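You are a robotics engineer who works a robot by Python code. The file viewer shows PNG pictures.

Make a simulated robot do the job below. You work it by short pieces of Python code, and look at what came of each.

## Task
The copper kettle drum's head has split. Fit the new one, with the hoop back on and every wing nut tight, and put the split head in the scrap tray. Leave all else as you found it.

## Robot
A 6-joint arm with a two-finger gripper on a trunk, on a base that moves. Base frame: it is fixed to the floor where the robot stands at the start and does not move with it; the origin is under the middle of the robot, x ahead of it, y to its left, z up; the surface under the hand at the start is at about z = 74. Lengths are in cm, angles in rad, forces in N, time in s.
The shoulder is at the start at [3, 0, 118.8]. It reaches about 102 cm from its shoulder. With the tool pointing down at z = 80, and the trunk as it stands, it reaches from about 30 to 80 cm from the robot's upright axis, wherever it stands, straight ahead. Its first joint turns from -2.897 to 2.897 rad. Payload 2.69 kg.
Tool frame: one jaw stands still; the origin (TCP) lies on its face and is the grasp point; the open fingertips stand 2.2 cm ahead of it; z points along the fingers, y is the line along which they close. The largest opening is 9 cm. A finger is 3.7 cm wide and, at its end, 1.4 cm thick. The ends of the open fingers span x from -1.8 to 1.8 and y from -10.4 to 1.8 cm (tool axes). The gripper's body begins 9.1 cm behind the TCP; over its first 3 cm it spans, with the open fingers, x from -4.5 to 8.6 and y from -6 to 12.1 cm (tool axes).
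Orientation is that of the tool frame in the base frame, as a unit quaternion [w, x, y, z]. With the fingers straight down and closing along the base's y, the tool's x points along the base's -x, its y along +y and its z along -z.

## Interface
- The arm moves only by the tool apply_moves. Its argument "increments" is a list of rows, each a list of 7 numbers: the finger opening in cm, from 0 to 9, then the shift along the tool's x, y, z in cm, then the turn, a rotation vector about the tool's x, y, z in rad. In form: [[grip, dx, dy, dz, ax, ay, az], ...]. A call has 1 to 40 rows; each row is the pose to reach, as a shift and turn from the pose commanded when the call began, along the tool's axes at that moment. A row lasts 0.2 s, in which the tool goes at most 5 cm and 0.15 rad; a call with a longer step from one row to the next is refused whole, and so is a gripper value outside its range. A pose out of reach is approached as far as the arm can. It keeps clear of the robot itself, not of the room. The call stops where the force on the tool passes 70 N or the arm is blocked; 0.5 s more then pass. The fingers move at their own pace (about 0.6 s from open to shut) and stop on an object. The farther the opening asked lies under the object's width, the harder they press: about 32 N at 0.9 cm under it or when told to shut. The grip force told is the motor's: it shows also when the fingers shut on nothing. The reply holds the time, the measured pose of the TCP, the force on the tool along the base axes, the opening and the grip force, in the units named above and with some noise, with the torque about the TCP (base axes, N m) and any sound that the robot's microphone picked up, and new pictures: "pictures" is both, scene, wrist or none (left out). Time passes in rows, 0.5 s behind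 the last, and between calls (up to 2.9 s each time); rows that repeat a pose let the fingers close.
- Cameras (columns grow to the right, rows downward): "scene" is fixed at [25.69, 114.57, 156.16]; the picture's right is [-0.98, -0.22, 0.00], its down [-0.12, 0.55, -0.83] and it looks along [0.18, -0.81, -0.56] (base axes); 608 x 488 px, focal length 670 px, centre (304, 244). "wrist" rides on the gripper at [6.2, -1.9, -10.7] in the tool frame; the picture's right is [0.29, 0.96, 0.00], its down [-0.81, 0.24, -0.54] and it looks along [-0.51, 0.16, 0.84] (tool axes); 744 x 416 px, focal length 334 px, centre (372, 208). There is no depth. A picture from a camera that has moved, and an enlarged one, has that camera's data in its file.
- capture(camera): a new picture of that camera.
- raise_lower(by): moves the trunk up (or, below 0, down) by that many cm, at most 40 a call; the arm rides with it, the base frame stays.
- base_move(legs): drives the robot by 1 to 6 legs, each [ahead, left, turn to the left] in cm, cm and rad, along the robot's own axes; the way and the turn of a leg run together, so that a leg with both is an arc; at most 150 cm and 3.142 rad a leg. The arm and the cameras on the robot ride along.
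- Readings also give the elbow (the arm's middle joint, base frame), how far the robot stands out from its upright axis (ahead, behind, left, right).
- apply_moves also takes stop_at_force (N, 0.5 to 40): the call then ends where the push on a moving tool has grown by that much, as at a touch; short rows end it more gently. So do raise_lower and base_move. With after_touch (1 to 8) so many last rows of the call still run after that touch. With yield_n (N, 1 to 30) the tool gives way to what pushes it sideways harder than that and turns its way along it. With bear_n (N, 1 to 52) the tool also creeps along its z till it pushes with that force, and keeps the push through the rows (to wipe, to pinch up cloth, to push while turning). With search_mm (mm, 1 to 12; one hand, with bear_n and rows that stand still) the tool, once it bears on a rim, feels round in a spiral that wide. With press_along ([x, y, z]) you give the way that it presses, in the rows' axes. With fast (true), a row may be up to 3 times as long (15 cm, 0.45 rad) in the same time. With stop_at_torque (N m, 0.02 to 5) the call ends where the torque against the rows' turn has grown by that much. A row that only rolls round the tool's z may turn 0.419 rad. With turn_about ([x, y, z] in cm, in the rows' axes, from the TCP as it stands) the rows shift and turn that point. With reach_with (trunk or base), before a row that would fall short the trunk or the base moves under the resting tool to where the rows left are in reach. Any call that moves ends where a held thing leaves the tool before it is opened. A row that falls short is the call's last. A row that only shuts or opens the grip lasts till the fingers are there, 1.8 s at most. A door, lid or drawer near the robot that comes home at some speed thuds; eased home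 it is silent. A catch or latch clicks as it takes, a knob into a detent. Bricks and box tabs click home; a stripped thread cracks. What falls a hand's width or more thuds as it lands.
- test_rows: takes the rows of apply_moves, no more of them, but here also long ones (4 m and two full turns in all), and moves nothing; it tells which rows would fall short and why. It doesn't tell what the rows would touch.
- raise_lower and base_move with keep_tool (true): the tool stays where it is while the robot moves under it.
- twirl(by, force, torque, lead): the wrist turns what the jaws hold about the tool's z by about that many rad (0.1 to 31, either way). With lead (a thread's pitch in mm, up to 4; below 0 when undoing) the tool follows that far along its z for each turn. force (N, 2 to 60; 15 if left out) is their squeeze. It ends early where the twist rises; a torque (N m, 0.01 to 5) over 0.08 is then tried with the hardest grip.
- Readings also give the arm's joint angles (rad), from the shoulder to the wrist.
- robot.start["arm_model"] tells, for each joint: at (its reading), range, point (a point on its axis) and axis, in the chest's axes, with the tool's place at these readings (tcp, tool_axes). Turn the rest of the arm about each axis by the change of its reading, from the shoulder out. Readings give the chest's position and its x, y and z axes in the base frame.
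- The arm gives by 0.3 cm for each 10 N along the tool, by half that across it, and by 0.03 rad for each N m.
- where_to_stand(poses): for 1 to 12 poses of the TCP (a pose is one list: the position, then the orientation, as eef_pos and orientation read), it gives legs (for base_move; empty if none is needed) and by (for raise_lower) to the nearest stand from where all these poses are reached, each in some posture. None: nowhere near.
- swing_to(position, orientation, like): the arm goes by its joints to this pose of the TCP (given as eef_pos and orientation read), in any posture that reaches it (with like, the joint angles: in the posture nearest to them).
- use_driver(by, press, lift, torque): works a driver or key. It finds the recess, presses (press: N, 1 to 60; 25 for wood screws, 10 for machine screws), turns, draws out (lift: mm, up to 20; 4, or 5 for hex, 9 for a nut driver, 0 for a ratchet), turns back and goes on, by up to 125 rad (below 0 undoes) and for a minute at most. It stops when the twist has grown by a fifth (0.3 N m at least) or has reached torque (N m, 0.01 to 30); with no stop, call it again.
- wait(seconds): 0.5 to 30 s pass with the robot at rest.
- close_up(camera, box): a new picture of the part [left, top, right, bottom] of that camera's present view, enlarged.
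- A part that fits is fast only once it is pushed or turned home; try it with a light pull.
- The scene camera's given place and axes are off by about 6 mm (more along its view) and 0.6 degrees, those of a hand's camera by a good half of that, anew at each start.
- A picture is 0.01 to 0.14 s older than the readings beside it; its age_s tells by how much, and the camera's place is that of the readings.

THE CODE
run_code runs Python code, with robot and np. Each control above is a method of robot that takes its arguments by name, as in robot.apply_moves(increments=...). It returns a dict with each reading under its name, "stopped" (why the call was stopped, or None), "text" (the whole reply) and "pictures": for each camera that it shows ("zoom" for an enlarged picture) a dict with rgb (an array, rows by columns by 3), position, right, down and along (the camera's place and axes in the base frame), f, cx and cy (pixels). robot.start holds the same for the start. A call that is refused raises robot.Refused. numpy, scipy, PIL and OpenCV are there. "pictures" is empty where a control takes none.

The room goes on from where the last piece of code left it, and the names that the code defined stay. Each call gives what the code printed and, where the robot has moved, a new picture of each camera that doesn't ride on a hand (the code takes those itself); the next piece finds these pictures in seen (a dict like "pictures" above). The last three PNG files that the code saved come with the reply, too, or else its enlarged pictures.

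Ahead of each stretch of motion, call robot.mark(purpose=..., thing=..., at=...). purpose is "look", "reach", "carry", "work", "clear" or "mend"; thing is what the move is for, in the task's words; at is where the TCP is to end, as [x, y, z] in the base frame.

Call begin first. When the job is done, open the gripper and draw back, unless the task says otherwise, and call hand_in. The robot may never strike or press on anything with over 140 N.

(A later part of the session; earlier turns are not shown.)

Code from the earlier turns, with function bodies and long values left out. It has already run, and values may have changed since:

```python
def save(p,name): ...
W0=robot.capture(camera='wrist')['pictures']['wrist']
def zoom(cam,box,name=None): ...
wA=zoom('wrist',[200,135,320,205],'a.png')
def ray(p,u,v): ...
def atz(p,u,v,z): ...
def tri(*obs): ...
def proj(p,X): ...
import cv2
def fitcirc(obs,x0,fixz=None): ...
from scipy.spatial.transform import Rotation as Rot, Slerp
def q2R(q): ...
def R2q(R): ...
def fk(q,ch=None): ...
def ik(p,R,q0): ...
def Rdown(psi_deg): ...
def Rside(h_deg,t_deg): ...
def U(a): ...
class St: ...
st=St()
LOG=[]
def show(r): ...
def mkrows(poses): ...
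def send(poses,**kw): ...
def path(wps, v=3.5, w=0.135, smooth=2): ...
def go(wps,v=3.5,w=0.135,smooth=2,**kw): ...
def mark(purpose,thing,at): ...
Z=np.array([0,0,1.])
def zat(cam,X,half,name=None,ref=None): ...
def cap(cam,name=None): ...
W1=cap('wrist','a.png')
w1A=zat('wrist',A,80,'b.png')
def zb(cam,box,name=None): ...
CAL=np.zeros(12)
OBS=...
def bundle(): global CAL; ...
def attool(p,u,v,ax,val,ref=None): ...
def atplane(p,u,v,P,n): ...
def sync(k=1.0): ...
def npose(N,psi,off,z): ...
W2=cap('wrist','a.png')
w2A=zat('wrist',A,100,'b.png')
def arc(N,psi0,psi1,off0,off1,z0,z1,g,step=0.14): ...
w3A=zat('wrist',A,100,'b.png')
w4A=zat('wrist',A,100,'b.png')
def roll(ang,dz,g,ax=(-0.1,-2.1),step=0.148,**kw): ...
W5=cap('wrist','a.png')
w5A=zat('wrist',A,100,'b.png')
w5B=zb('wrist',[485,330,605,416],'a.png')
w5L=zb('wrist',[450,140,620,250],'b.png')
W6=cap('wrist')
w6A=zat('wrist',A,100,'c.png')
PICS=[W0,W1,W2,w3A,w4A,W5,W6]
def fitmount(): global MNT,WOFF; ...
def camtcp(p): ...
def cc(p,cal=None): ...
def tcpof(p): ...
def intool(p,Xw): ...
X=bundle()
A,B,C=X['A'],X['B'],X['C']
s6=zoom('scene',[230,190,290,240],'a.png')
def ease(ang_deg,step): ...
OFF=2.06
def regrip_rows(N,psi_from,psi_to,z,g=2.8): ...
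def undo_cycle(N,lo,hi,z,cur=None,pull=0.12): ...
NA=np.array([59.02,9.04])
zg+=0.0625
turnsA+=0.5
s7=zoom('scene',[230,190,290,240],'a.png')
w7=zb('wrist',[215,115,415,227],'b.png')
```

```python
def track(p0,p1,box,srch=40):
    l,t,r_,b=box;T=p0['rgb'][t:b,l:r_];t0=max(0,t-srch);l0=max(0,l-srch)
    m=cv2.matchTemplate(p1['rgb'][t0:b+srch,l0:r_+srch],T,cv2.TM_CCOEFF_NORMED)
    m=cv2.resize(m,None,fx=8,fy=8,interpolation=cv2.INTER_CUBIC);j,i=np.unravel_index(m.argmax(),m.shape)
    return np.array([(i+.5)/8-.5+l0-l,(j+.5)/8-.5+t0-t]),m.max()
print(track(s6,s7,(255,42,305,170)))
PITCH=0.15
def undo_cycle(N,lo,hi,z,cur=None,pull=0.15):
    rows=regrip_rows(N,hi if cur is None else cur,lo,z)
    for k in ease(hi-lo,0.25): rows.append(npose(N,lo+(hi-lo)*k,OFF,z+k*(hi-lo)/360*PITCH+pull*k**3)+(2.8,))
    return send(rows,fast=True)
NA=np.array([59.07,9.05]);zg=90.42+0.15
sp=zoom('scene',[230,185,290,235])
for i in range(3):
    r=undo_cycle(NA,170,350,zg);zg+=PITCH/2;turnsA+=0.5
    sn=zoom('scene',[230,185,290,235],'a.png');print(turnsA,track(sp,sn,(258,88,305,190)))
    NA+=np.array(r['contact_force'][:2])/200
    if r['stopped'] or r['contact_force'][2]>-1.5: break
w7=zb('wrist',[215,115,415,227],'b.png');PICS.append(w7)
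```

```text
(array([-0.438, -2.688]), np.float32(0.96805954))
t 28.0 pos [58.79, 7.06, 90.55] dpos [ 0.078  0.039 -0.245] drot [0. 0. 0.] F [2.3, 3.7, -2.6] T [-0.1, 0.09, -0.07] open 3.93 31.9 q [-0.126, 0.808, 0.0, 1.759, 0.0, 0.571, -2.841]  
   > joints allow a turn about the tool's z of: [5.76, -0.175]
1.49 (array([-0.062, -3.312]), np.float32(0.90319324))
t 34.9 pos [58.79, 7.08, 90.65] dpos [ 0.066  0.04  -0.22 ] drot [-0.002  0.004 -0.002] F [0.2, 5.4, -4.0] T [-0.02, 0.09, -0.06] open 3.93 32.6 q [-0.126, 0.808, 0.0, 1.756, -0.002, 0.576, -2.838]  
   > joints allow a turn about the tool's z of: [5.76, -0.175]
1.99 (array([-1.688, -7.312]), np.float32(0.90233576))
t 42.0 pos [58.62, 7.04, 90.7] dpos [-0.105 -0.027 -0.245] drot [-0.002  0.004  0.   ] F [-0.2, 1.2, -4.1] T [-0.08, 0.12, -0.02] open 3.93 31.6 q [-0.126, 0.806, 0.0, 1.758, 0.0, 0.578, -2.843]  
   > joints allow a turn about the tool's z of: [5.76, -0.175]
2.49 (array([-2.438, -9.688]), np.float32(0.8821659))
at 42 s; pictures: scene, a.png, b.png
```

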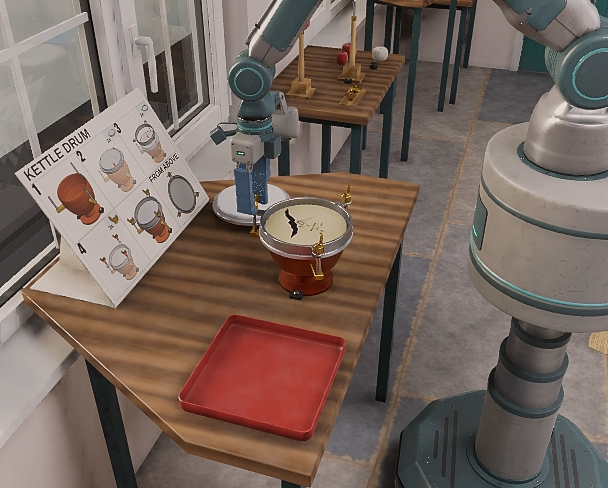

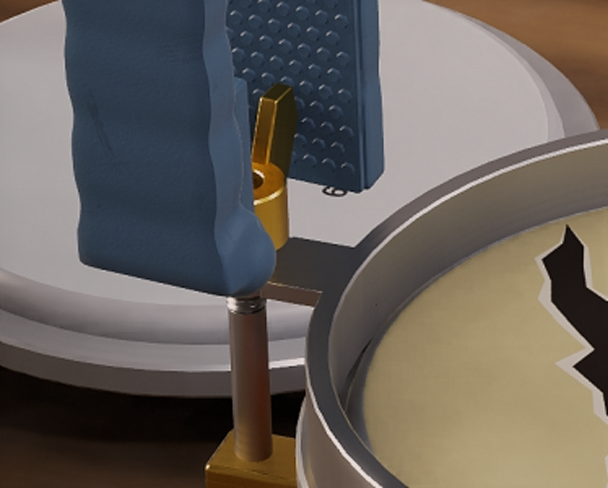

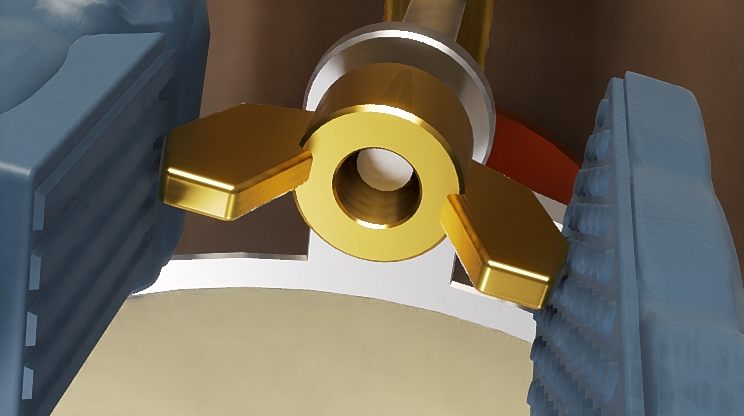

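```python
PITCH=0.135
for i in range(6):
    r=undo_cycle(NA,170,350,zg);zg+=PITCH/2;turnsA+=0.5
    sn=zoom('scene',[230,185,290,235],'a.png');print(turnsA,track(sp,sn,(258,88,305,190)))
    if r['stopped'] or r['contact_force'][2]>-1.5: break
    NA+=np.array(r['contact_force'][:2])/300
w7=zb('wrist',[215,115,415,227],'b.png');PICS.append(w7)
```

```text
t 48.4 pos [58.64, 7.04, 90.72] dpos [-0.084 -0.033 -0.293] drot [-0.001  0.008 -0.002] F [-0.6, 2.3, -3.9] T [-0.08, 0.13, 0.06] open 3.88 32.5 q [-0.126, 0.808, 0.0, 1.754, 0.0, 0.583, -2.84]  
   > joints allow a turn about the tool's z of: [5.76, -0.175]
2.99 (array([ -1.812, -11.938]), np.float32(0.9154079))
t 54.9 pos [58.81, 7.08, 90.9] dpos [ 0.088 -0.    -0.18 ] drot [-0.004  0.002 -0.002] F [0.9, 1.4, -4.8] T [-0.12, 0.07, 0.01] open 3.96 32.4 q [-0.126, 0.803, 0.0, 1.758, -0.005, 0.579, -2.834]  
   > joints allow a turn about the tool's z of: [5.76, -0.175]
3.49 (array([ -3.438, -16.312]), np.float32(0.84092176))
t 61.3 pos [58.82, 7.08, 90.95] dpos [ 0.095 -0.005 -0.198] drot [-0.004  0.004 -0.002] F [0.6, 0.9, -3.8] T [-0.14, 0.13, -0.03] open 3.96 31.9 q [-0.126, 0.803, 0.0, 1.756, -0.003, 0.583, -2.836]  
   > joints allow a turn about the tool's z of: [5.76, -0.175]
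3.99 (array([ -3.438, -18.562]), np.float32(0.8583771))
t 67.4 pos [58.81, 6.94, 91.06] dpos [ 0.083 -0.148 -0.155] drot [ 0.004 -0.004 -0.006] F [-0.8, 1.0, -0.7] T [0.02, 0.03, 0.0] open 3.96 31.8 q [-0.124, 0.798, 0.0, 1.763, 0.003, 0.574, -2.84]  
   > joints allow a turn about the tool's z of: [5.76, -0.175]
4.49 (array([ -3.062, -30.562]), np.float32(0.8517839))
at 67 s; pictures: scene, a.png, b.png
```

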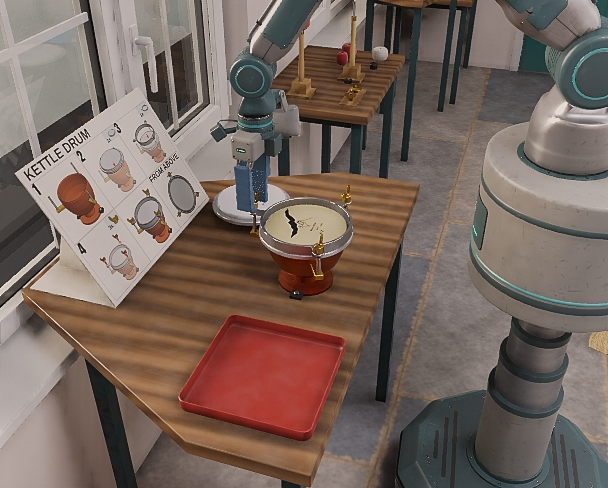

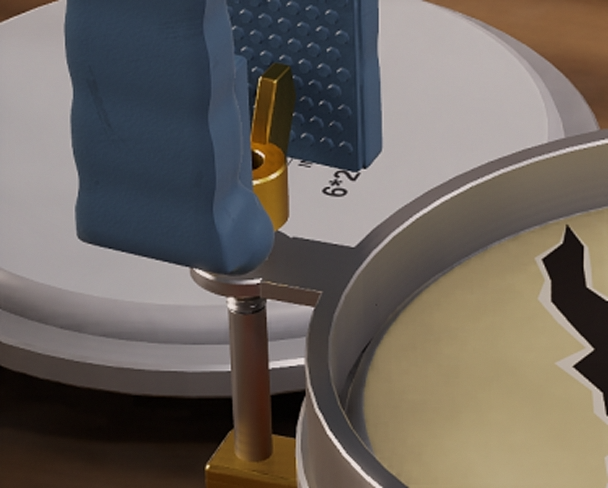

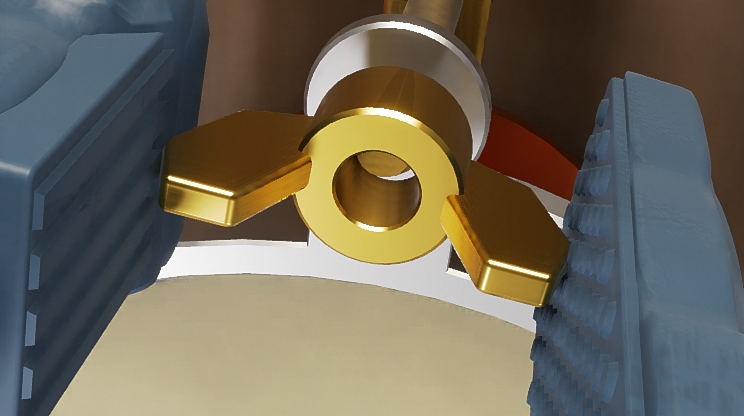

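```python
REFNUT=w7; FREE={'A':(st.p.copy(),st.R.copy(),NA.copy())}
SP={'A':np.array([68.,21.]),'B':np.array([68.,31.]),'C':np.array([68.,26.])}
def down_touch(dz,f=3,step=0.2,g=None):
    n=int(np.ceil(dz/step));p=st.p.copy()
    off=np.array(st.last['eef_pos'])-st.p;R=st.R.copy()
    r=send([(p-Z*dz*k/n,st.R,st.g if g is None else g) for k in range(1,n+1)],stop_at_force=f)
    if r['stopped']: st.R=R;st.p[:2]=p[:2]
    return r
S=SP['A'];pe,Re=npose(S,265,OFF,77.6)
mark('carry','wing nut',npose(S,265,OFF,76.4)[0])
r=go([(st.p+1.5*Z,None,None,0.7),(st.p+3*Z,None,None),npose(S,275,OFF,91)+(None,),(pe+2*Z,Re,None),(pe,Re,None,1.2)])
w8=zb('wrist',[215,115,415,227],'b.png');PICS.append(w8);s8=zat('scene',np.r_[S,76],40,'a.png');sRodA=zoom('scene',[230,190,290,240],'c.png')
```

```text
t 71.7 pos [66.06, 21.13, 77.56] dpos [ 0.112 -0.05  -0.04 ] drot [ 0.006 -0.003  0.001] F [-0.6, 0.2, -0.7] T [0.0, 0.0, 0.04] open 3.87 32.1 q [-0.323, 1.232, 0.0, 1.237, 0.007, 0.663, -1.168]  
   > joints allow a turn about the tool's z of: [4.189, -1.745]
at 72 s; pictures: scene, b.png, a.png, c.png
```

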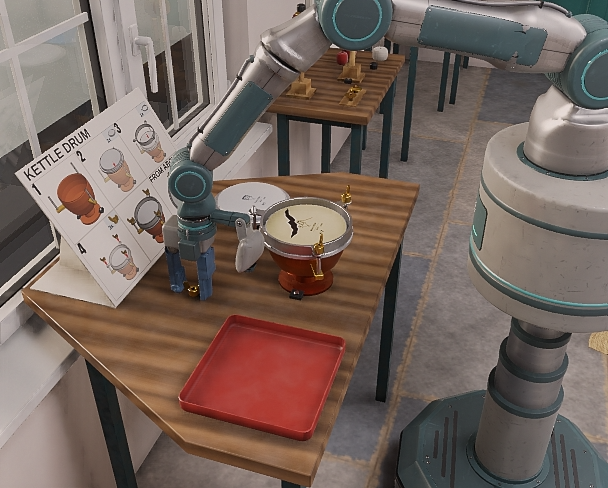

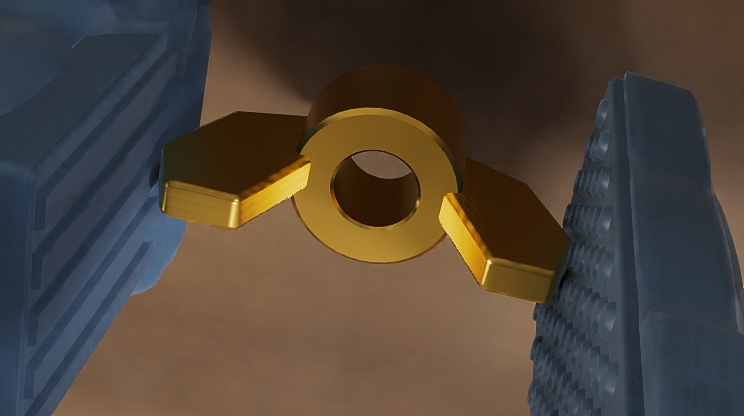

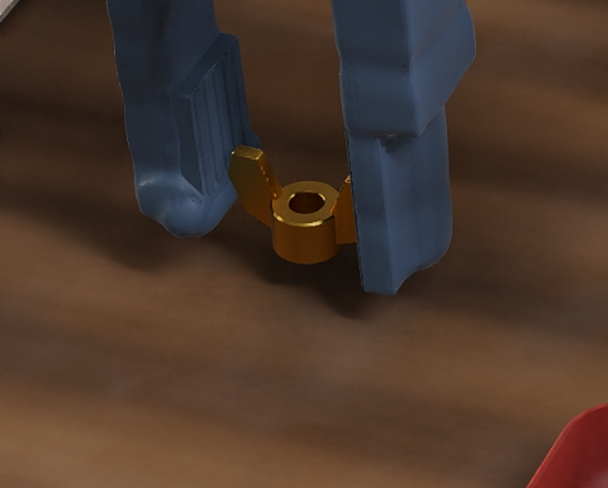

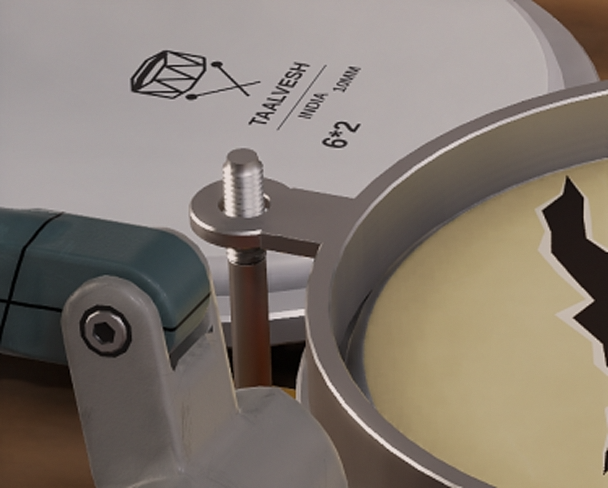

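```python
r=down_touch(2.0,2.5,0.15)
w9=zb('wrist',[215,115,415,227],'b.png');PICS.append(w9);s9=zat('scene',np.r_[S,76],40,'a.png')
```

```text
t 74.3 pos [66.07, 21.14, 76.46] dpos [ 0.122 -0.04   0.86 ] drot [ 0.006 -0.003  0.002] F [0.4, 0.1, -0.8] T [0.0, -0.03, 0.01] open 3.87 32.0 q [-0.321, 1.255, 0.0, 1.222, 0.007, 0.656, -1.168] STOP stopped in row 10: the force on the tool changed by as much as was asked; the commanded pose now lies on the row's line, as far along as the tool got
   > joints allow a turn about the tool's z of: [4.189, -1.745]
   > stopped in row 10: the force on the tool changed by as much as was asked; the commanded pose now lies on the row's line, as far along as the tool got
at 74 s; pictures: scene, b.png, a.png
```

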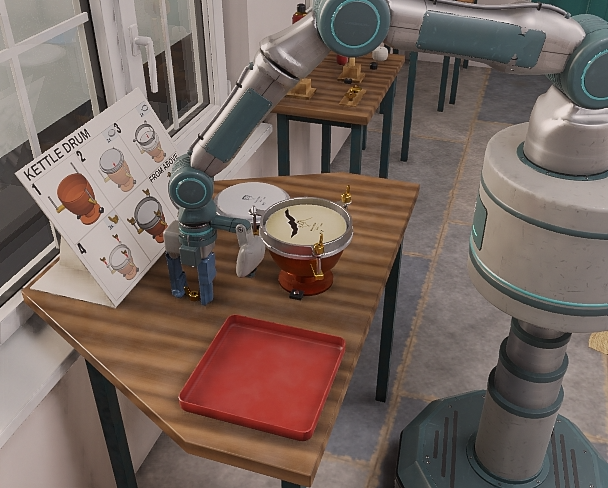

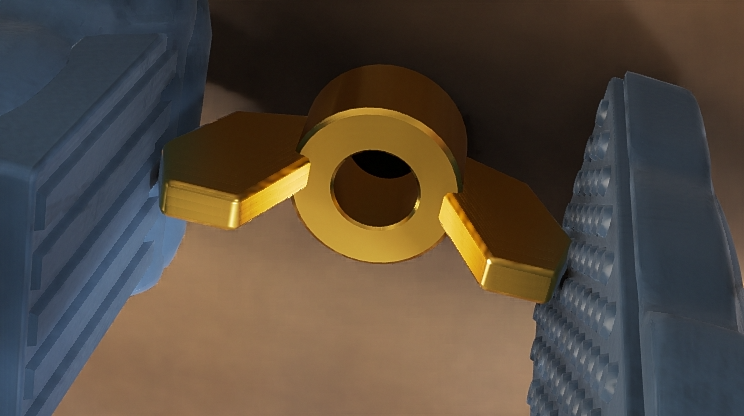

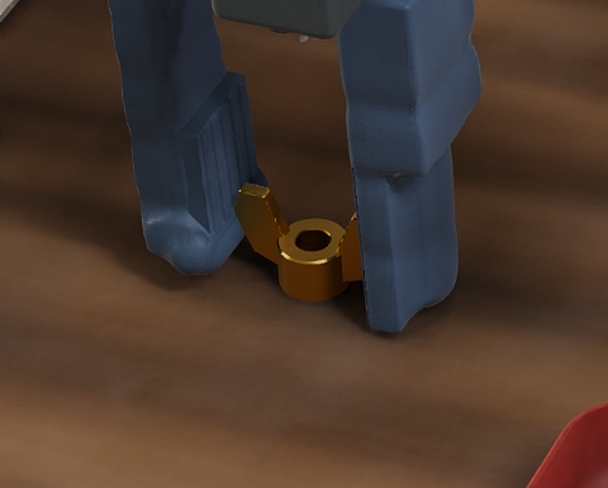

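```python
PARK={'A':(st.p.copy(),st.R.copy(),np.array(st.last['eef_pos']))}
def release_rows(S,psi):
    return [(st.p,st.R,5.1),npose(S,psi,2.5,st.p[2]+0.05)+(5.1,)]
def chain(pre,wps,**kw):
    keep=(st.p,st.R,st.g);st.p,st.R,st.g=pre[-1];rows=path(wps,**kw);st.p,st.R,st.g=keep;return pre+rows
NB=np.array([44.15,19.58])
mark('clear','wing nut',npose(S,265,2.5,81)[0])
r=send(chain(release_rows(S,265),[npose(S,265,2.5,81)+(5.1,2.5)]))
wpA=zat('wrist',np.r_[S,75.3],80);PICS.append(wpA)
mark('reach','wing nut',npose(NB,174.5,2.5,90.45)[0])
r=go([npose(S,255,2.5,90)+(5.1,),npose([58,20.5],225,2.5,96)+(5.1,),npose(NB,174.5,2.5,95.5)+(5.1,),npose(NB,174.5,2.5,91.6)+(5.1,2),npose(NB,174.5,2.5,90.45)+(5.1,0.7)])
NBOX=[215,115,415,227]
w10=zb('wrist',NBOX,'b.png');PICS.append(w10);W10=cap('wrist','a.png');save(wpA,'c.png')
print(proj(cc(w10),B))
```

```text
t 76.1 pos [65.59, 21.24, 80.78] dpos [ 0.08   0.022 -0.22 ] drot [ 0.006 -0.003  0.002] F [0.2, 1.0, -0.2] T [0.04, 0.0, 0.04] open 5.08 0.1 q [-0.325, 1.159, 0.0, 1.295, 0.005, 0.682, -1.164]  
   > joints allow a turn about the tool's z of: [4.189, -1.745]
t 80.3 pos [44.32, 22.11, 90.47] dpos [-0.07   0.042  0.02 ] drot [-0.    -0.004 -0.002] F [0.4, 0.4, -0.8] T [0.01, -0.02, 0.04] open 5.08 0.1 q [-0.492, 0.689, 0.0, 2.07, -0.007, 0.375, 0.599]  
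   > joints allow a turn about the tool's z of: [2.443, -3.491]
[325.737 187.229]
at 80 s; pictures: scene, b.png, a.png, c.png
```

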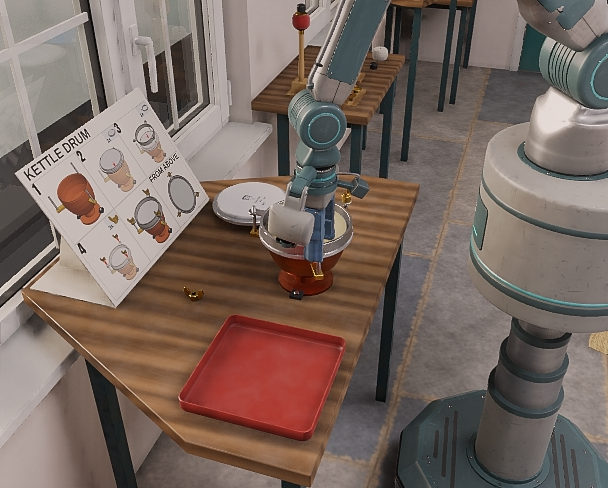

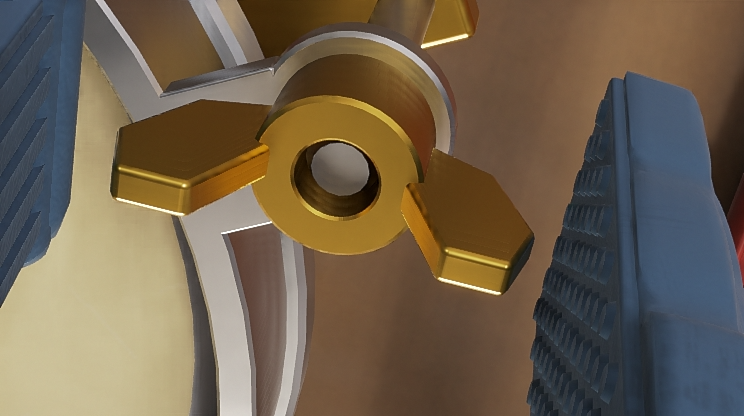

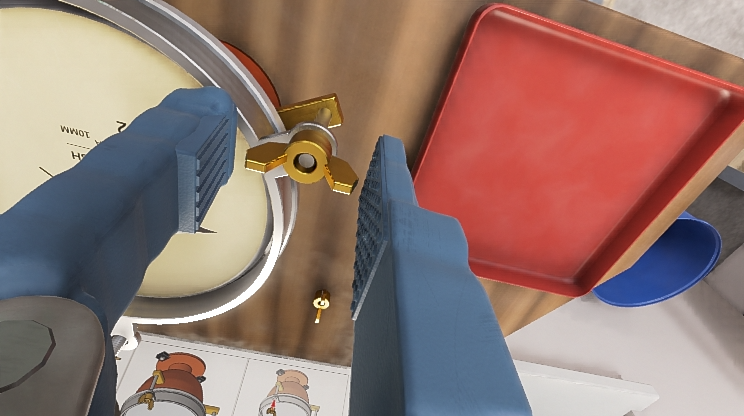

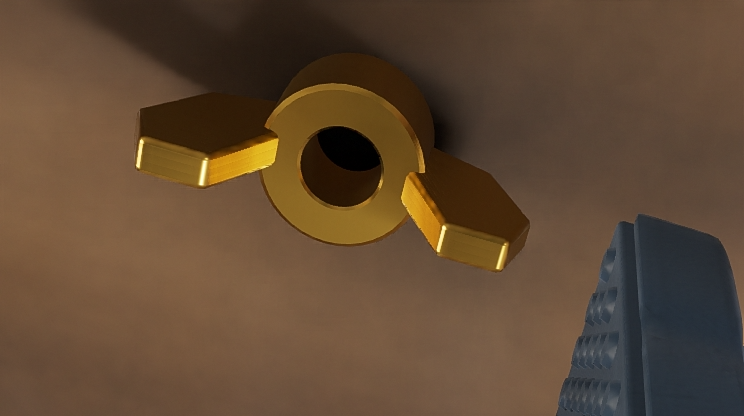

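```python
fitmount()
CAX=Rot.from_matrix([p['tR'].T@np.stack([p['right'],p['down'],p['along']],1) for p in PICS]).mean().as_matrix()
def tcam(p):
    M=Rot.from_rotvec(CAL[3:6]).as_matrix()@CAX
    return dict(position=MNT+CAL[:3],right=M[:,0],down=M[:,1],along=M[:,2],f=p['f'],cx=p['cx'],cy=p['cy'])
ref=atz(tcam(REFNUT),376,190,1.1);cur=atz(tcam(w10),336,179,1.1);print(ref,cur,atz(tcam(w3A),329,203,1.1))
def nutxy(p,u,v,zt=1.1):
    c=atz(tcam(p),u,v,zt)-ref+np.array([0,-OFF,0]);c[2]=0;return (st.p+st.R@c)[:2]
NB=nutxy(w10,336,179);print(NB)
def first_stroke(N,psi0,hi,z):
    mark('reach','wing nut',npose(N,psi0,OFF,z)[0])
    r=send([npose(N,psi0,OFF,z)+(4.7,),npose(N,psi0,OFF,z)+(2.8,)])
    if abs(r['opening']-3.9)>0.2 or np.linalg.norm(r['contact_force'])>10: raise Exception('grip')
    mark('work','wing nut',npose(N,hi,OFF,z+0.7)[0])
    return send(arc(N,psi0,hi,OFF,OFF,z,z+0.065,2.8,0.145))
zg=90.43
r=first_stroke(NB,174.5,350,zg);zg+=0.065
w11=zb('wrist',NBOX,'b.png');PICS.append(w11)
```

```text
[  6.148  -1.868 -10.7    -0.003  -0.129  -0.033] [0.095 0.047 0.086]
[ 0.037 -2.054  1.1  ] [ 0.046 -2.47   1.1  ] [-0.136 -2.045  1.1  ]
[44.143 19.605]
t 81.5 pos [44.32, 21.74, 90.3] dpos [-0.021  0.085 -0.13 ] drot [ 0.002 -0.002 -0.004] F [-3.8, 4.1, 0.6] T [0.05, -0.03, 0.06] open 3.85 31.9 q [-0.482, 0.688, 0.0, 2.077, 0.002, 0.372, 0.579]  
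   > joints allow a turn about the tool's z of: [2.443, -3.491]
t 86.3 pos [43.71, 17.67, 90.27] dpos [-0.076  0.094 -0.225] drot [ 0.     0.004 -0.006] F [-3.2, 7.9, -2.2] T [-0.05, 0.18, 0.03] open 3.85 32.2 q [-0.407, 0.661, 0.0, 2.145, 0.007, 0.337, -2.562]  
   > joints allow a turn about the tool's z of: [5.585, -0.349]
at 86 s; pictures: scene, b.png
```

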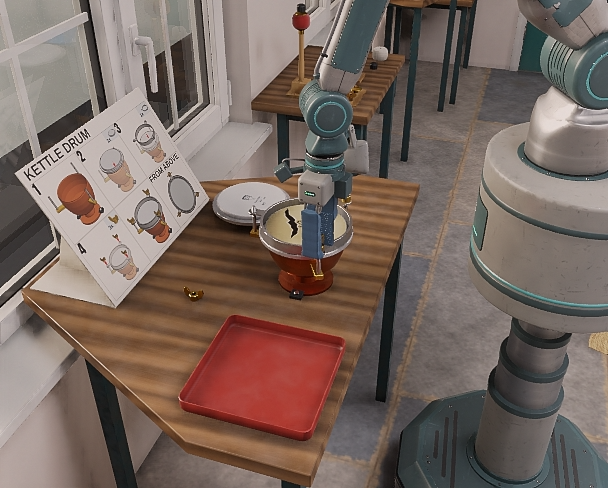

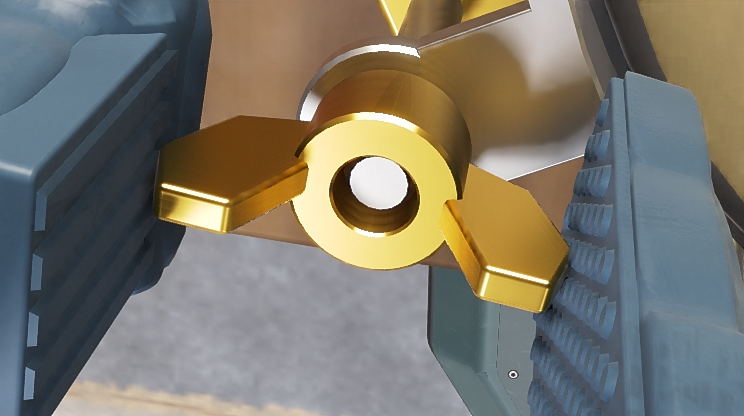

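```python
NB+=np.array([-0.05,0.09]);zg+=0.08;turnsB=0.49
for i in range(9):
    r=undo_cycle(NB,170,350,zg,pull=0.15 if turnsB>2.6 else 0.0);zg+=PITCH/2;turnsB+=0.5;print(turnsB)
    if r['stopped'] or abs(r['opening']-3.9)>0.2 or (turnsB>3.1 and r['contact_force'][2]>-1.8): break
    NB+=np.array(r['contact_force'][:2])/300
w12=zb('wrist',NBOX,'b.png');PICS.append(w12);s12=zat('scene',B,35,'a.png');print(NB)
```

```text
t 93.2 pos [43.7, 17.67, 90.59] dpos [-0.036  0.004 -0.052] drot [-0.002  0.     0.004] F [-2.5, 3.9, 0.0] T [-0.05, 0.13, 0.05] open 3.93 32.4 q [-0.41, 0.656, 0.0, 2.147, -0.012, 0.337, -2.548]  
   > joints allow a turn about the tool's z of: [5.585, -0.349]
0.99
t 99.2 pos [43.92, 17.67, 90.79] dpos [ 0.193 -0.009  0.08 ] drot [-0.002  0.002  0.004] F [-3.9, 2.8, 0.3] T [-0.08, 0.04, 0.04] open 3.96 32.0 q [-0.408, 0.654, 0.0, 2.142, -0.005, 0.347, -2.557]  
   > joints allow a turn about the tool's z of: [5.585, -0.349]
1.49
t 105.6 pos [43.68, 17.75, 90.74] dpos [-0.034  0.062 -0.037] drot [-0.004  0.004  0.006] F [-4.6, 3.7, 1.6] T [-0.07, 0.11, 0.05] open 3.96 31.8 q [-0.408, 0.653, 0.0, 2.142, 0.002, 0.351, -2.567]  
   > joints allow a turn about the tool's z of: [5.585, -0.349]
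1.99
t 112.9 pos [43.69, 17.75, 90.79] dpos [-0.009  0.049 -0.055] drot [-0.002  0.     0.008] F [-3.4, 1.8, 1.9] T [-0.08, 0.1, 0.04] open 3.96 31.9 q [-0.41, 0.649, 0.0, 2.147, -0.01, 0.342, -2.553]  
   > joints allow a turn about the tool's z of: [5.585, -0.349]
2.49
t 119.1 pos [43.81, 17.64, 90.97] dpos [ 0.122 -0.067  0.058] drot [-0.004  0.004  0.002] F [-2.8, 0.9, 1.2] T [-0.08, 0.1, 0.02] open 3.96 32.1 q [-0.41, 0.649, 0.0, 2.143, -0.003, 0.351, -2.557]  
   > joints allow a turn about the tool's z of: [5.585, -0.349]
2.99
t 125.6 pos [43.65, 17.61, 90.86] dpos [-0.028 -0.1   -0.27 ] drot [-0.004  0.002 -0.004] F [1.1, 2.5, -2.8] T [-0.35, 0.1, 0.02] open 3.96 31.9 q [-0.41, 0.646, 0.0, 2.145, -0.009, 0.351, -2.543]  
   > joints allow a turn about the tool's z of: [5.585, -0.349]
3.49
t 132.0 pos [43.83, 17.66, 90.96] dpos [ 0.148 -0.058 -0.237] drot [-0.006 -0.001 -0.006] F [1.2, 0.9, -3.2] T [-0.12, 0.09, -0.06] open 3.96 32.1 q [-0.412, 0.644, 0.0, 2.149, -0.017, 0.347, -2.534]  
   > joints allow a turn about the tool's z of: [5.585, -0.349]
3.99
t 138.8 pos [43.83, 17.7, 91.15] dpos [ 0.144 -0.021 -0.115] drot [-0.002 -0.004 -0.002] F [-0.7, -1.8, 0.5] T [-0.07, 0.03, 0.01] open 3.94 32.0 q [-0.412, 0.642, 0.0, 2.15, -0.01, 0.344, -2.543]  
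   > joints allow a turn about the tool's z of: [5.585, -0.349]
4.49
[44.044 19.75 ]
at 139 s; pictures: scene, b.png, a.png
```

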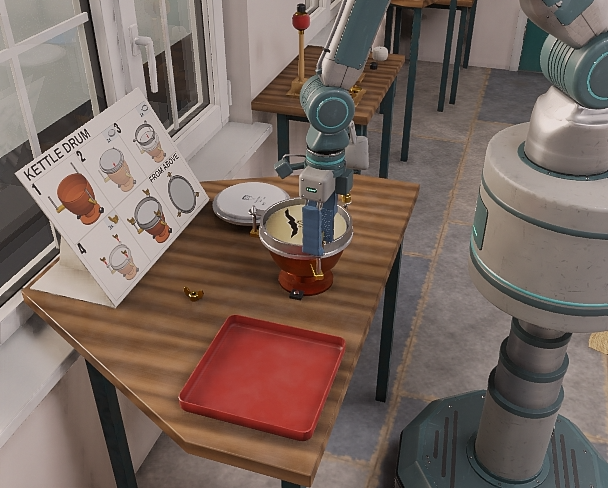

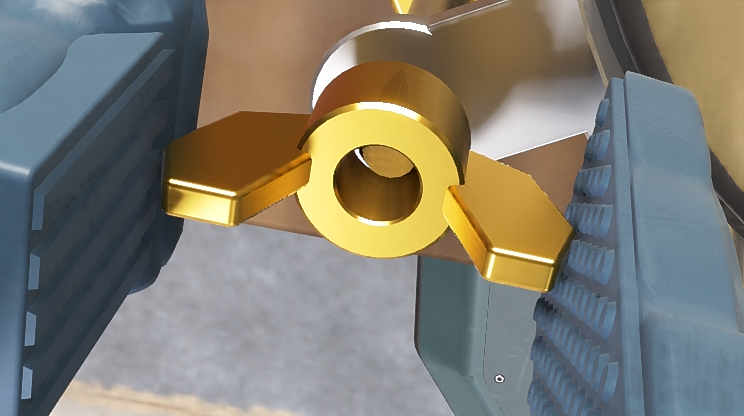

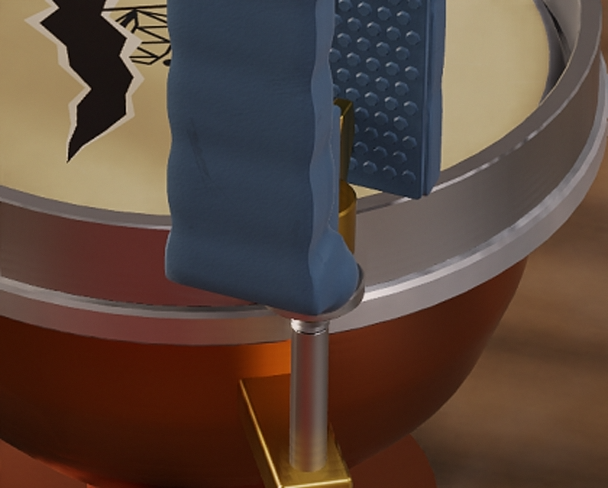

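```python
FREE['B']=(st.p.copy(),st.R.copy(),NB.copy())
S=SP['B'];pe,Re=npose(S,265,OFF,77.1)
mark('carry','wing nut',npose(S,265,OFF,76.4)[0])
r=go([(st.p+1.5*Z,None,None,0.7),(st.p+3*Z,None,None),npose(S-[3,1],285,OFF,90)+(None,),(pe+2*Z,Re,None),(pe,Re,None,1.2)])
w13=zb('wrist',NBOX,'b.png');PICS.append(w13)
assert abs(r['opening']-3.9)<0.2 and not r['stopped']
r=down_touch(1.3,2.5,0.15)
PARK['B']=(st.p.copy(),st.R.copy(),np.array(st.last['eef_pos']))
assert r['stopped'] and abs(st.p[2]-76.45)<0.3
mark('clear','wing nut',npose(S,265,2.5,81)[0])
r=send(chain(release_rows(S,265),[npose(S,265,2.5,81)+(5.1,2.5)]))
wpB=zat('wrist',np.r_[S,75.3],80,'c.png');PICS.append(wpB)
sRodB=zoom('scene',[290,225,350,285])
NC=np.array([42.35,1.55])
mark('reach','wing nut',npose(NC,174.5,2.5,90.5)[0])
r=go([npose(S,260,2.5,88)+(5.1,),npose([60,22],235,2.5,96)+(5.1,),npose(NC,174.5,2.5,95.5)+(5.1,),npose(NC,174.5,2.5,91.6)+(5.1,2),npose(NC,174.5,2.5,90.55)+(5.1,0.7)])
w14=zb('wrist',NBOX,'b.png');PICS.append(w14);W14=cap('wrist','a.png')
```

```text
t 142.8 pos [66.13, 31.08, 77.11] dpos [ 0.182 -0.1    0.01 ] drot [ 0.004 -0.002 -0.005] F [0.2, -0.7, -0.4] T [-0.03, 0.03, 0.0] open 3.94 31.9 q [-0.457, 1.332, 0.0, 1.014, 0.003, 0.789, -1.023]  
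   > joints allow a turn about the tool's z of: [4.014, -1.92]
t 144.6 pos [66.05, 31.1, 76.53] dpos [ 0.102 -0.08   0.73 ] drot [ 0.003 -0.    -0.005] F [1.1, 0.2, 0.1] T [-0.01, 0.02, 0.0] open 3.94 31.5 q [-0.457, 1.344, 0.0, 1.004, 0.003, 0.787, -1.023] STOP stopped in row 7: the force on the tool changed by as much as was asked; the commanded pose now lies on the row's line, as far along as the tool got
   > joints allow a turn about the tool's z of: [4.014, -1.92]
   > stopped in row 7: the force on the tool changed by as much as was asked; the commanded pose now lies on the row's line, as far along as the tool got
t 146.6 pos [65.66, 30.98, 80.83] dpos [ 0.15  -0.238 -0.17 ] drot [ 0.003 -0.    -0.005] F [0.2, 0.0, -0.2] T [0.01, 0.01, 0.02] open 5.11 0.1 q [-0.461, 1.244, 0.0, 1.089, 0.002, 0.801, -1.019]  
   > joints allow a turn about the tool's z of: [4.014, -1.92]
t 150.8 pos [42.55, 3.86, 90.27] dpos [-0.04  -0.178 -0.28 ] drot [ 0.008 -0.002 -0.002] F [0.7, -0.5, -0.4] T [0.0, -0.01, 0.01] open 5.11 0.0 q [-0.096, 0.613, 0.0, 2.288, 0.026, 0.236, 0.169]  
   > joints allow a turn about the tool's z of: [2.793, -3.142]
at 151 s; pictures: scene, c.png, b.png, a.png
```

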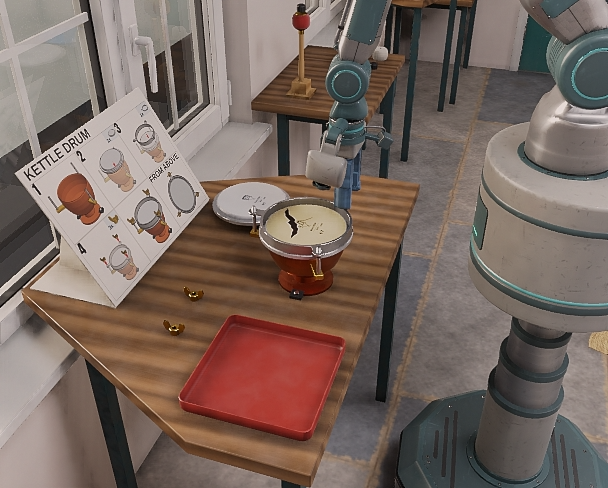

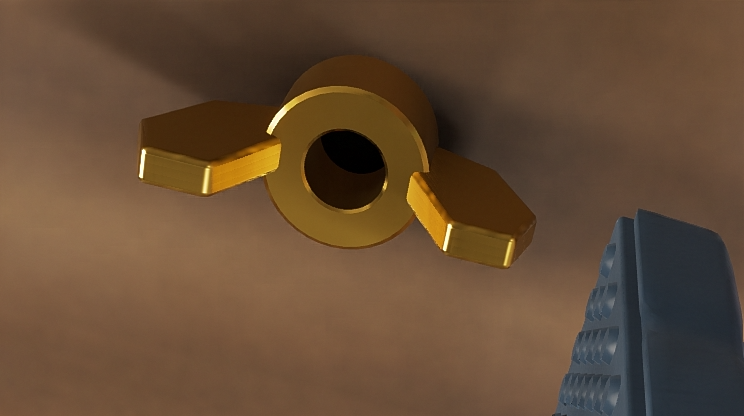

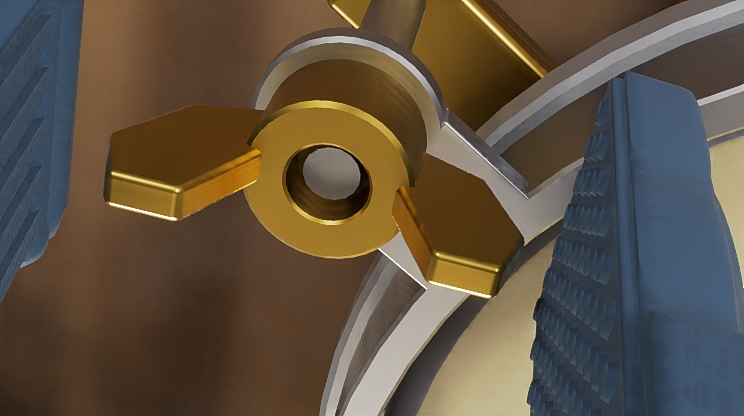

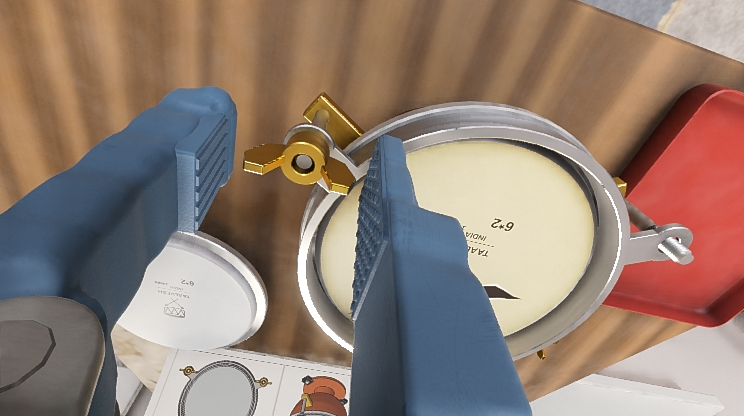

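```python
w14B=zb('wrist',[600,200,730,275]);w14H=zb('wrist',[100,220,290,360]);w14D=zb('wrist',[280,90,720,370])
NC=nutxy(w14,327,184);print(NC,camtcp(w14))
zg=90.6
r=first_stroke(NC,174.5,349,zg);zg+=0.065;turnsC=0.49
NC+=np.array(r['contact_force'][:2])/90
assert not r['stopped'] and abs(r['opening']-3.9)<0.2
for i in range(9):
    r=undo_cycle(NC,169,349,zg,pull=0.15 if turnsC>3.1 else 0.0);zg+=PITCH/2;turnsC+=0.5;print(turnsC)
    if r['stopped'] or abs(r['opening']-3.9)>0.2 or (turnsC>3.6 and r['contact_force'][2]>-1.5): break
    NC+=np.array(r['contact_force'][:2])/200
w15=zb('wrist',NBOX,'b.png');PICS.append(w15);s15=zat('scene',C,35,'a.png');print(NC);save(w14B,'c.png')
```

```text
[42.416  1.489] [42.6    4.061 90.388]
t 152.0 pos [42.64, 3.41, 90.45] dpos [ 0.026 -0.129 -0.15 ] drot [ 0.008 -0.002 -0.002] F [-0.9, -5.1, 0.8] T [0.0, -0.07, 0.01] open 3.93 32.0 q [-0.082, 0.609, 0.0, 2.288, 0.026, 0.239, 0.154]  
   > joints allow a turn about the tool's z of: [2.793, -3.142]
t 156.8 pos [42.1, -0.63, 90.44] dpos [ 0.077 -0.097 -0.225] drot [-0.    -0.002 -0.006] F [3.5, -2.0, -1.3] T [-0.06, 0.01, -0.14] open 3.89 31.7 q [0.016, 0.604, 0.0, 2.306, 0.0, 0.23, -2.958]  
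   > joints allow a turn about the tool's z of: [5.934, 0.0]
t 163.5 pos [42.08, -0.6, 90.45] dpos [ 0.018 -0.044 -0.282] drot [-0.002  0.002 -0.002] F [-1.4, 0.4, -0.8] T [-0.11, 0.1, 0.07] open 3.94 32.0 q [0.016, 0.602, 0.0, 2.307, 0.002, 0.23, -2.967]  
   > joints allow a turn about the tool's z of: [5.934, 0.0]
0.99
t 169.5 pos [41.99, -0.59, 90.71] dpos [-0.065 -0.036 -0.09 ] drot [-0.004  0.002 -0.   ] F [-1.2, -2.8, 0.6] T [-0.14, 0.12, 0.01] open 3.94 32.1 q [0.014, 0.599, 0.0, 2.306, -0.014, 0.237, -2.951]  
   > joints allow a turn about the tool's z of: [5.934, 0.0]
1.49
t 176.0 pos [41.98, -0.55, 90.77] dpos [-0.069  0.018 -0.097] drot [-0.002  0.002  0.002] F [-2.1, -1.5, 0.7] T [-0.1, 0.13, 0.04] open 3.94 32.6 q [0.014, 0.597, 0.0, 2.307, -0.016, 0.237, -2.951]  
   > joints allow a turn about the tool's z of: [5.934, 0.0]
1.99
t 182.0 pos [41.99, -0.55, 90.8] dpos [-0.048  0.025 -0.135] drot [-0.002  0.002  0.006] F [-3.4, 0.4, 0.9] T [-0.1, 0.13, 0.03] open 3.94 32.2 q [0.016, 0.597, 0.0, 2.306, -0.005, 0.239, -2.967]  
   > joints allow a turn about the tool's z of: [5.934, 0.0]
2.49
t 188.5 pos [41.89, -0.67, 90.84] dpos [-0.131 -0.097 -0.162] drot [-0.006  0.005  0.002] F [-1.8, -0.2, -0.1] T [-0.13, 0.14, 0.07] open 3.94 31.8 q [0.014, 0.593, 0.0, 2.304, -0.016, 0.246, -2.946]  
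   > joints allow a turn about the tool's z of: [5.934, 0.0]
2.99
t 194.8 pos [41.91, -0.67, 90.87] dpos [-0.102 -0.096 -0.2  ] drot [-0.004  0.002  0.004] F [-3.1, -1.2, 0.3] T [-0.14, 0.07, -0.03] open 3.94 32.2 q [0.014, 0.592, 0.0, 2.307, -0.016, 0.243, -2.948]  
   > joints allow a turn about the tool's z of: [5.934, 0.0]
3.49
t 201.0 pos [42.01, -0.63, 91.07] dpos [ 0.013 -0.05  -0.217] drot [-0.002  0.002 -0.006] F [-0.8, 1.2, -3.2] T [-0.16, 0.12, -0.01] open 3.97 31.6 q [0.014, 0.588, 0.0, 2.307, -0.017, 0.248, -2.941]  
   > joints allow a turn about the tool's z of: [5.934, 0.0]
3.99
t 207.2 pos [42.11, -0.7, 91.24] dpos [ 0.117 -0.126 -0.115] drot [ 0.004 -0.    -0.   ] F [-0.6, -1.7, 0.3] T [-0.03, 0.05, 0.0] open 3.89 31.4 q [0.017, 0.583, 0.0, 2.309, 0.016, 0.246, -2.985]  
   > joints allow a turn about the tool's z of: [5.934, 0.0]
4.49
[42.386  1.448]
at 207 s; pictures: scene, b.png, a.png, c.png
```

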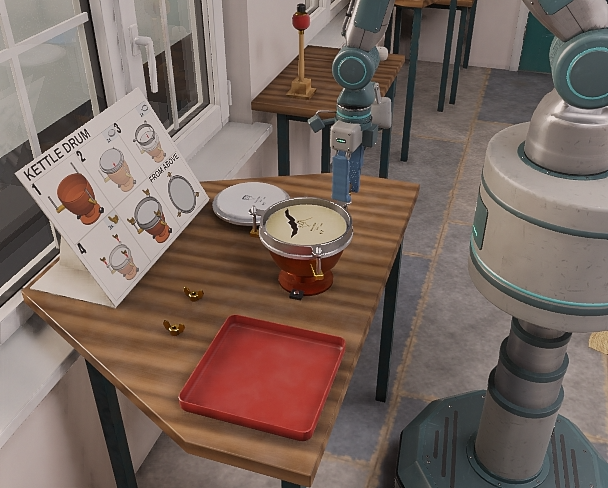

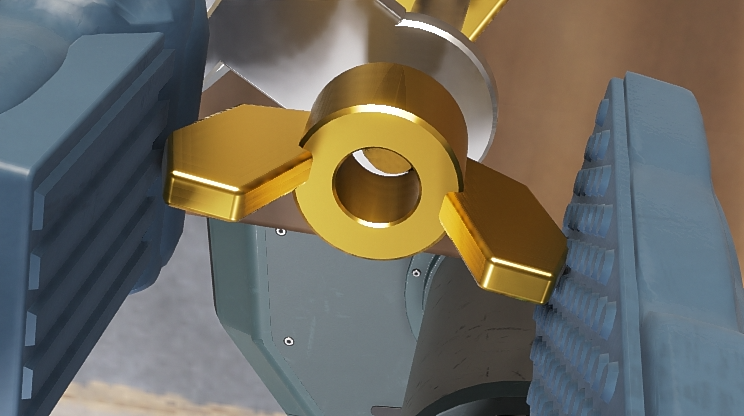

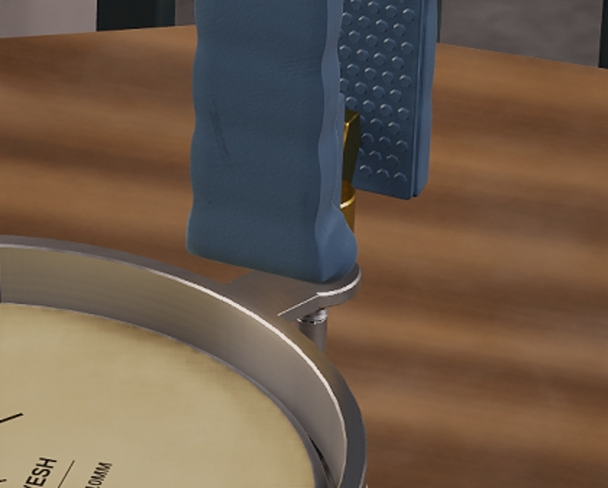

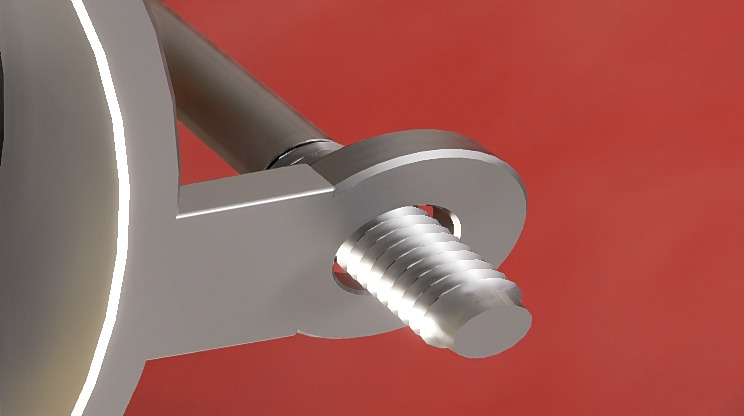

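```python
FREE['C']=(st.p.copy(),st.R.copy(),NC.copy())
S=SP['C'];pe,Re=npose(S,265,OFF,77.1)
mark('carry','wing nut',npose(S,265,OFF,76.4)[0])
r=go([(st.p+1.5*Z,None,None,0.7),(st.p+3.5*Z,None,None),npose([64,22],285,OFF,94)+(None,),npose(S,270,OFF,88)+(None,),(pe+2*Z,Re,None),(pe,Re,None,1.2)])
w16=zb('wrist',NBOX);PICS.append(w16)
assert abs(r['opening']-3.9)<0.2 and not r['stopped']
r=down_touch(1.3,2.5,0.15)
PARK['C']=(st.p.copy(),st.R.copy(),np.array(st.last['eef_pos']))
assert r['stopped'] and abs(st.p[2]-76.45)<0.3
mark('clear','wing nut',npose(S,265,2.5,81)[0])
r=send(chain(release_rows(S,265),[npose(S,265,2.5,81)+(5.1,2.5)]))
wpC=zat('wrist',np.r_[S,75.3],80);PICS.append(wpC)
sRodC=zoom('scene',[320,175,380,225]);sRodB=zoom('scene',[290,225,350,285]);sD0=zoom('scene',[245,180,365,305])
mark('reach','hoop',npose(NA,85,1.6,92.5)[0])
r=go([npose(S,250,2.5,88)+(5.1,),npose([66,22],200,2.5,94)+(5.1,),npose(NA,85,1.6,94.5)+(4.8,),npose(NA,85,1.6,92.5)+(4.8,1.2)],w=0.22,fast=True)
W17=cap('wrist','a.png');PICS.append(W17);w17=zb('wrist',[230,60,450,200],'b.png');s17=zoom('scene',[225,160,375,290],'c.png')
```

```text
t 212.1 pos [66.04, 26.2, 77.15] dpos [0.092 0.02  0.05 ] drot [-0.001 -0.001  0.001] F [0.4, -0.5, -1.0] T [0.03, -0.01, -0.02] open 3.89 32.1 q [-0.394, 1.279, 0.0, 1.136, -0.002, 0.719, -1.087]  
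   > joints allow a turn about the tool's z of: [4.014, -1.92]
t 213.8 pos [66.09, 26.12, 76.49] dpos [ 0.142 -0.06   0.69 ] drot [0.    0.    0.001] F [-1.1, 0.5, -0.4] T [0.02, 0.01, -0.01] open 3.89 32.0 q [-0.393, 1.293, 0.0, 1.126, -0.002, 0.717, -1.089] STOP stopped in row 6: the force on the tool changed by as much as was asked; the commanded pose now lies on the row's line, as far along as the tool got
   > joints allow a turn about the tool's z of: [4.014, -1.92]
   > stopped in row 6: the force on the tool changed by as much as was asked; the commanded pose now lies on the row's line, as far along as the tool got
t 215.6 pos [65.57, 26.23, 81.04] dpos [0.06  0.012 0.04 ] drot [-0.003  0.     0.001] F [-0.1, -0.2, -0.1] T [0.05, 0.02, -0.01] open 5.12 0.0 q [-0.398, 1.196, 0.0, 1.201, -0.002, 0.74, -1.084]  
   > joints allow a turn about the tool's z of: [4.014, -1.92]
t 219.8 pos [60.69, 8.94, 92.42] dpos [ 0.012 -0.037 -0.08 ] drot [ 0.004 -0.002  0.001] F [0.2, 0.3, 0.2] T [0.01, 0.04, 0.0] open 4.79 0.0 q [-0.152, 0.81, 0.0, 1.681, 0.003, 0.644, 1.806]  
   > joints allow a turn about the tool's z of: [1.222, -4.712]
at 220 s; pictures: scene, a.png, b.png, c.png
```

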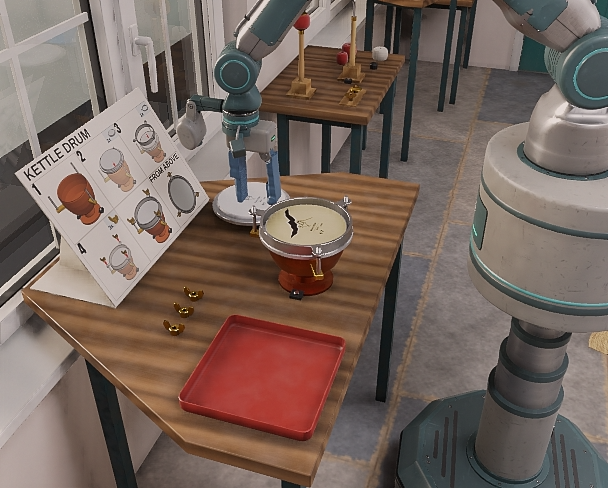

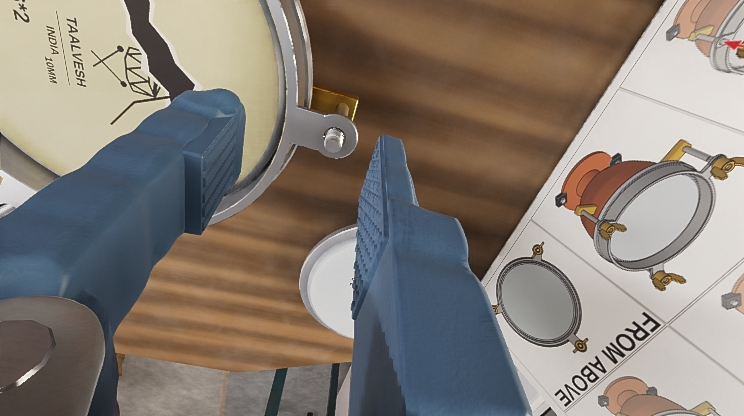

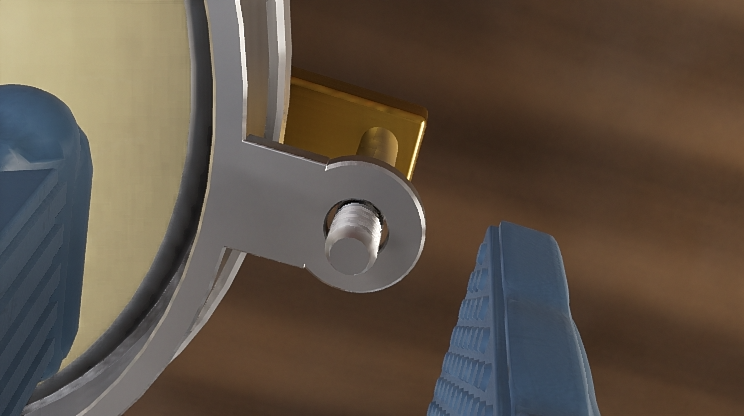

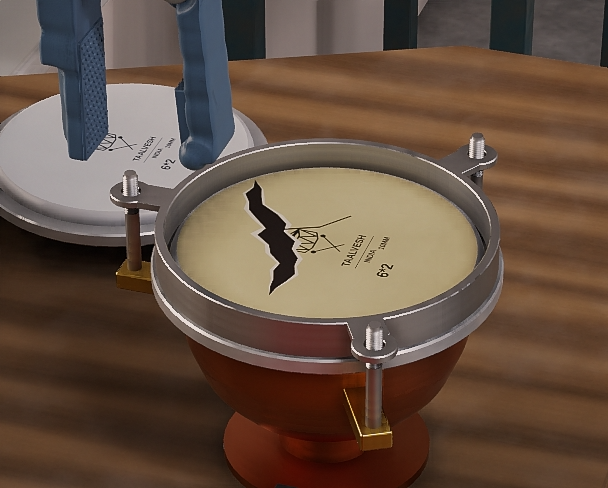

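```python
tc=tcam(w17);zt=92.45-87.97
for nm,u,v in [('ear end',425,243),('hole l',324,222),('hole r',389,240),('hole top',364,200),('ear top',375,163),('ear bot',341,292),('inner wall',208,183),('outer',246,141),('outer',225,247)]: print(nm,atz(tc,u,v,zt))
print('rod',atz(tc,348,256,zt-1.1))
mark('reach','hoop',npose(NA,85,1.1,88.45)[0])
r=go([npose(NA,85,1.5,89.0)+(4.8,1.2)])
r=down_touch(1.1,2.0,0.15)
w18=zb('wrist',[200,70,460,220],'b.png');PICS.append(w18);s18=zoom('scene',[225,180,305,245],'c.png')
```

```text
ear end [ 0.121 -0.538  4.48 ]
hole l [ 0.018 -2.15   4.48 ]
hole r [ 0.011 -1.099  4.48 ]
hole top [ 0.538 -1.627  4.48 ]
ear top [ 1.148 -1.596  4.48 ]
ear bot [-1.074 -1.641  4.48 ]
inner wall [ 0.139 -3.988  4.48 ]
outer [ 0.937 -3.532  4.48 ]
outer [-0.823 -3.58   4.48 ]
rod [ 0.033 -1.66   3.38 ]
t 221.1 pos [60.66, 8.92, 89.05] dpos [ 0.081 -0.066  0.05 ] drot [ 0.004 -0.002  0.001] F [1.0, 0.2, -0.1] T [0.0, 0.0, 0.01] open 4.79 0.0 q [-0.154, 0.873, 0.0, 1.674, 0.003, 0.588, 1.806]  
   > joints allow a turn about the tool's z of: [1.222, -4.712]
t 222.5 pos [60.64, 8.93, 88.64] dpos [ 0.061 -0.056  0.74 ] drot [ 0.003 -0.     0.001] F [0.3, -0.6, 1.1] T [-0.01, 0.05, 0.04] open 4.79 0.1 q [-0.152, 0.88, 0.0, 1.674, 0.003, 0.583, 1.805] STOP stopped in row 5: the force on the tool changed by as much as was asked; the commanded pose now lies on the row's line, as far along as the tool got
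   > joints allow a turn about the tool's z of: [1.222, -4.712]
   > stopped in row 5: the force on the tool changed by as much as was asked; the commanded pose now lies on the row's line, as far along as the tool got
at 223 s; pictures: scene, b.png, c.png
```

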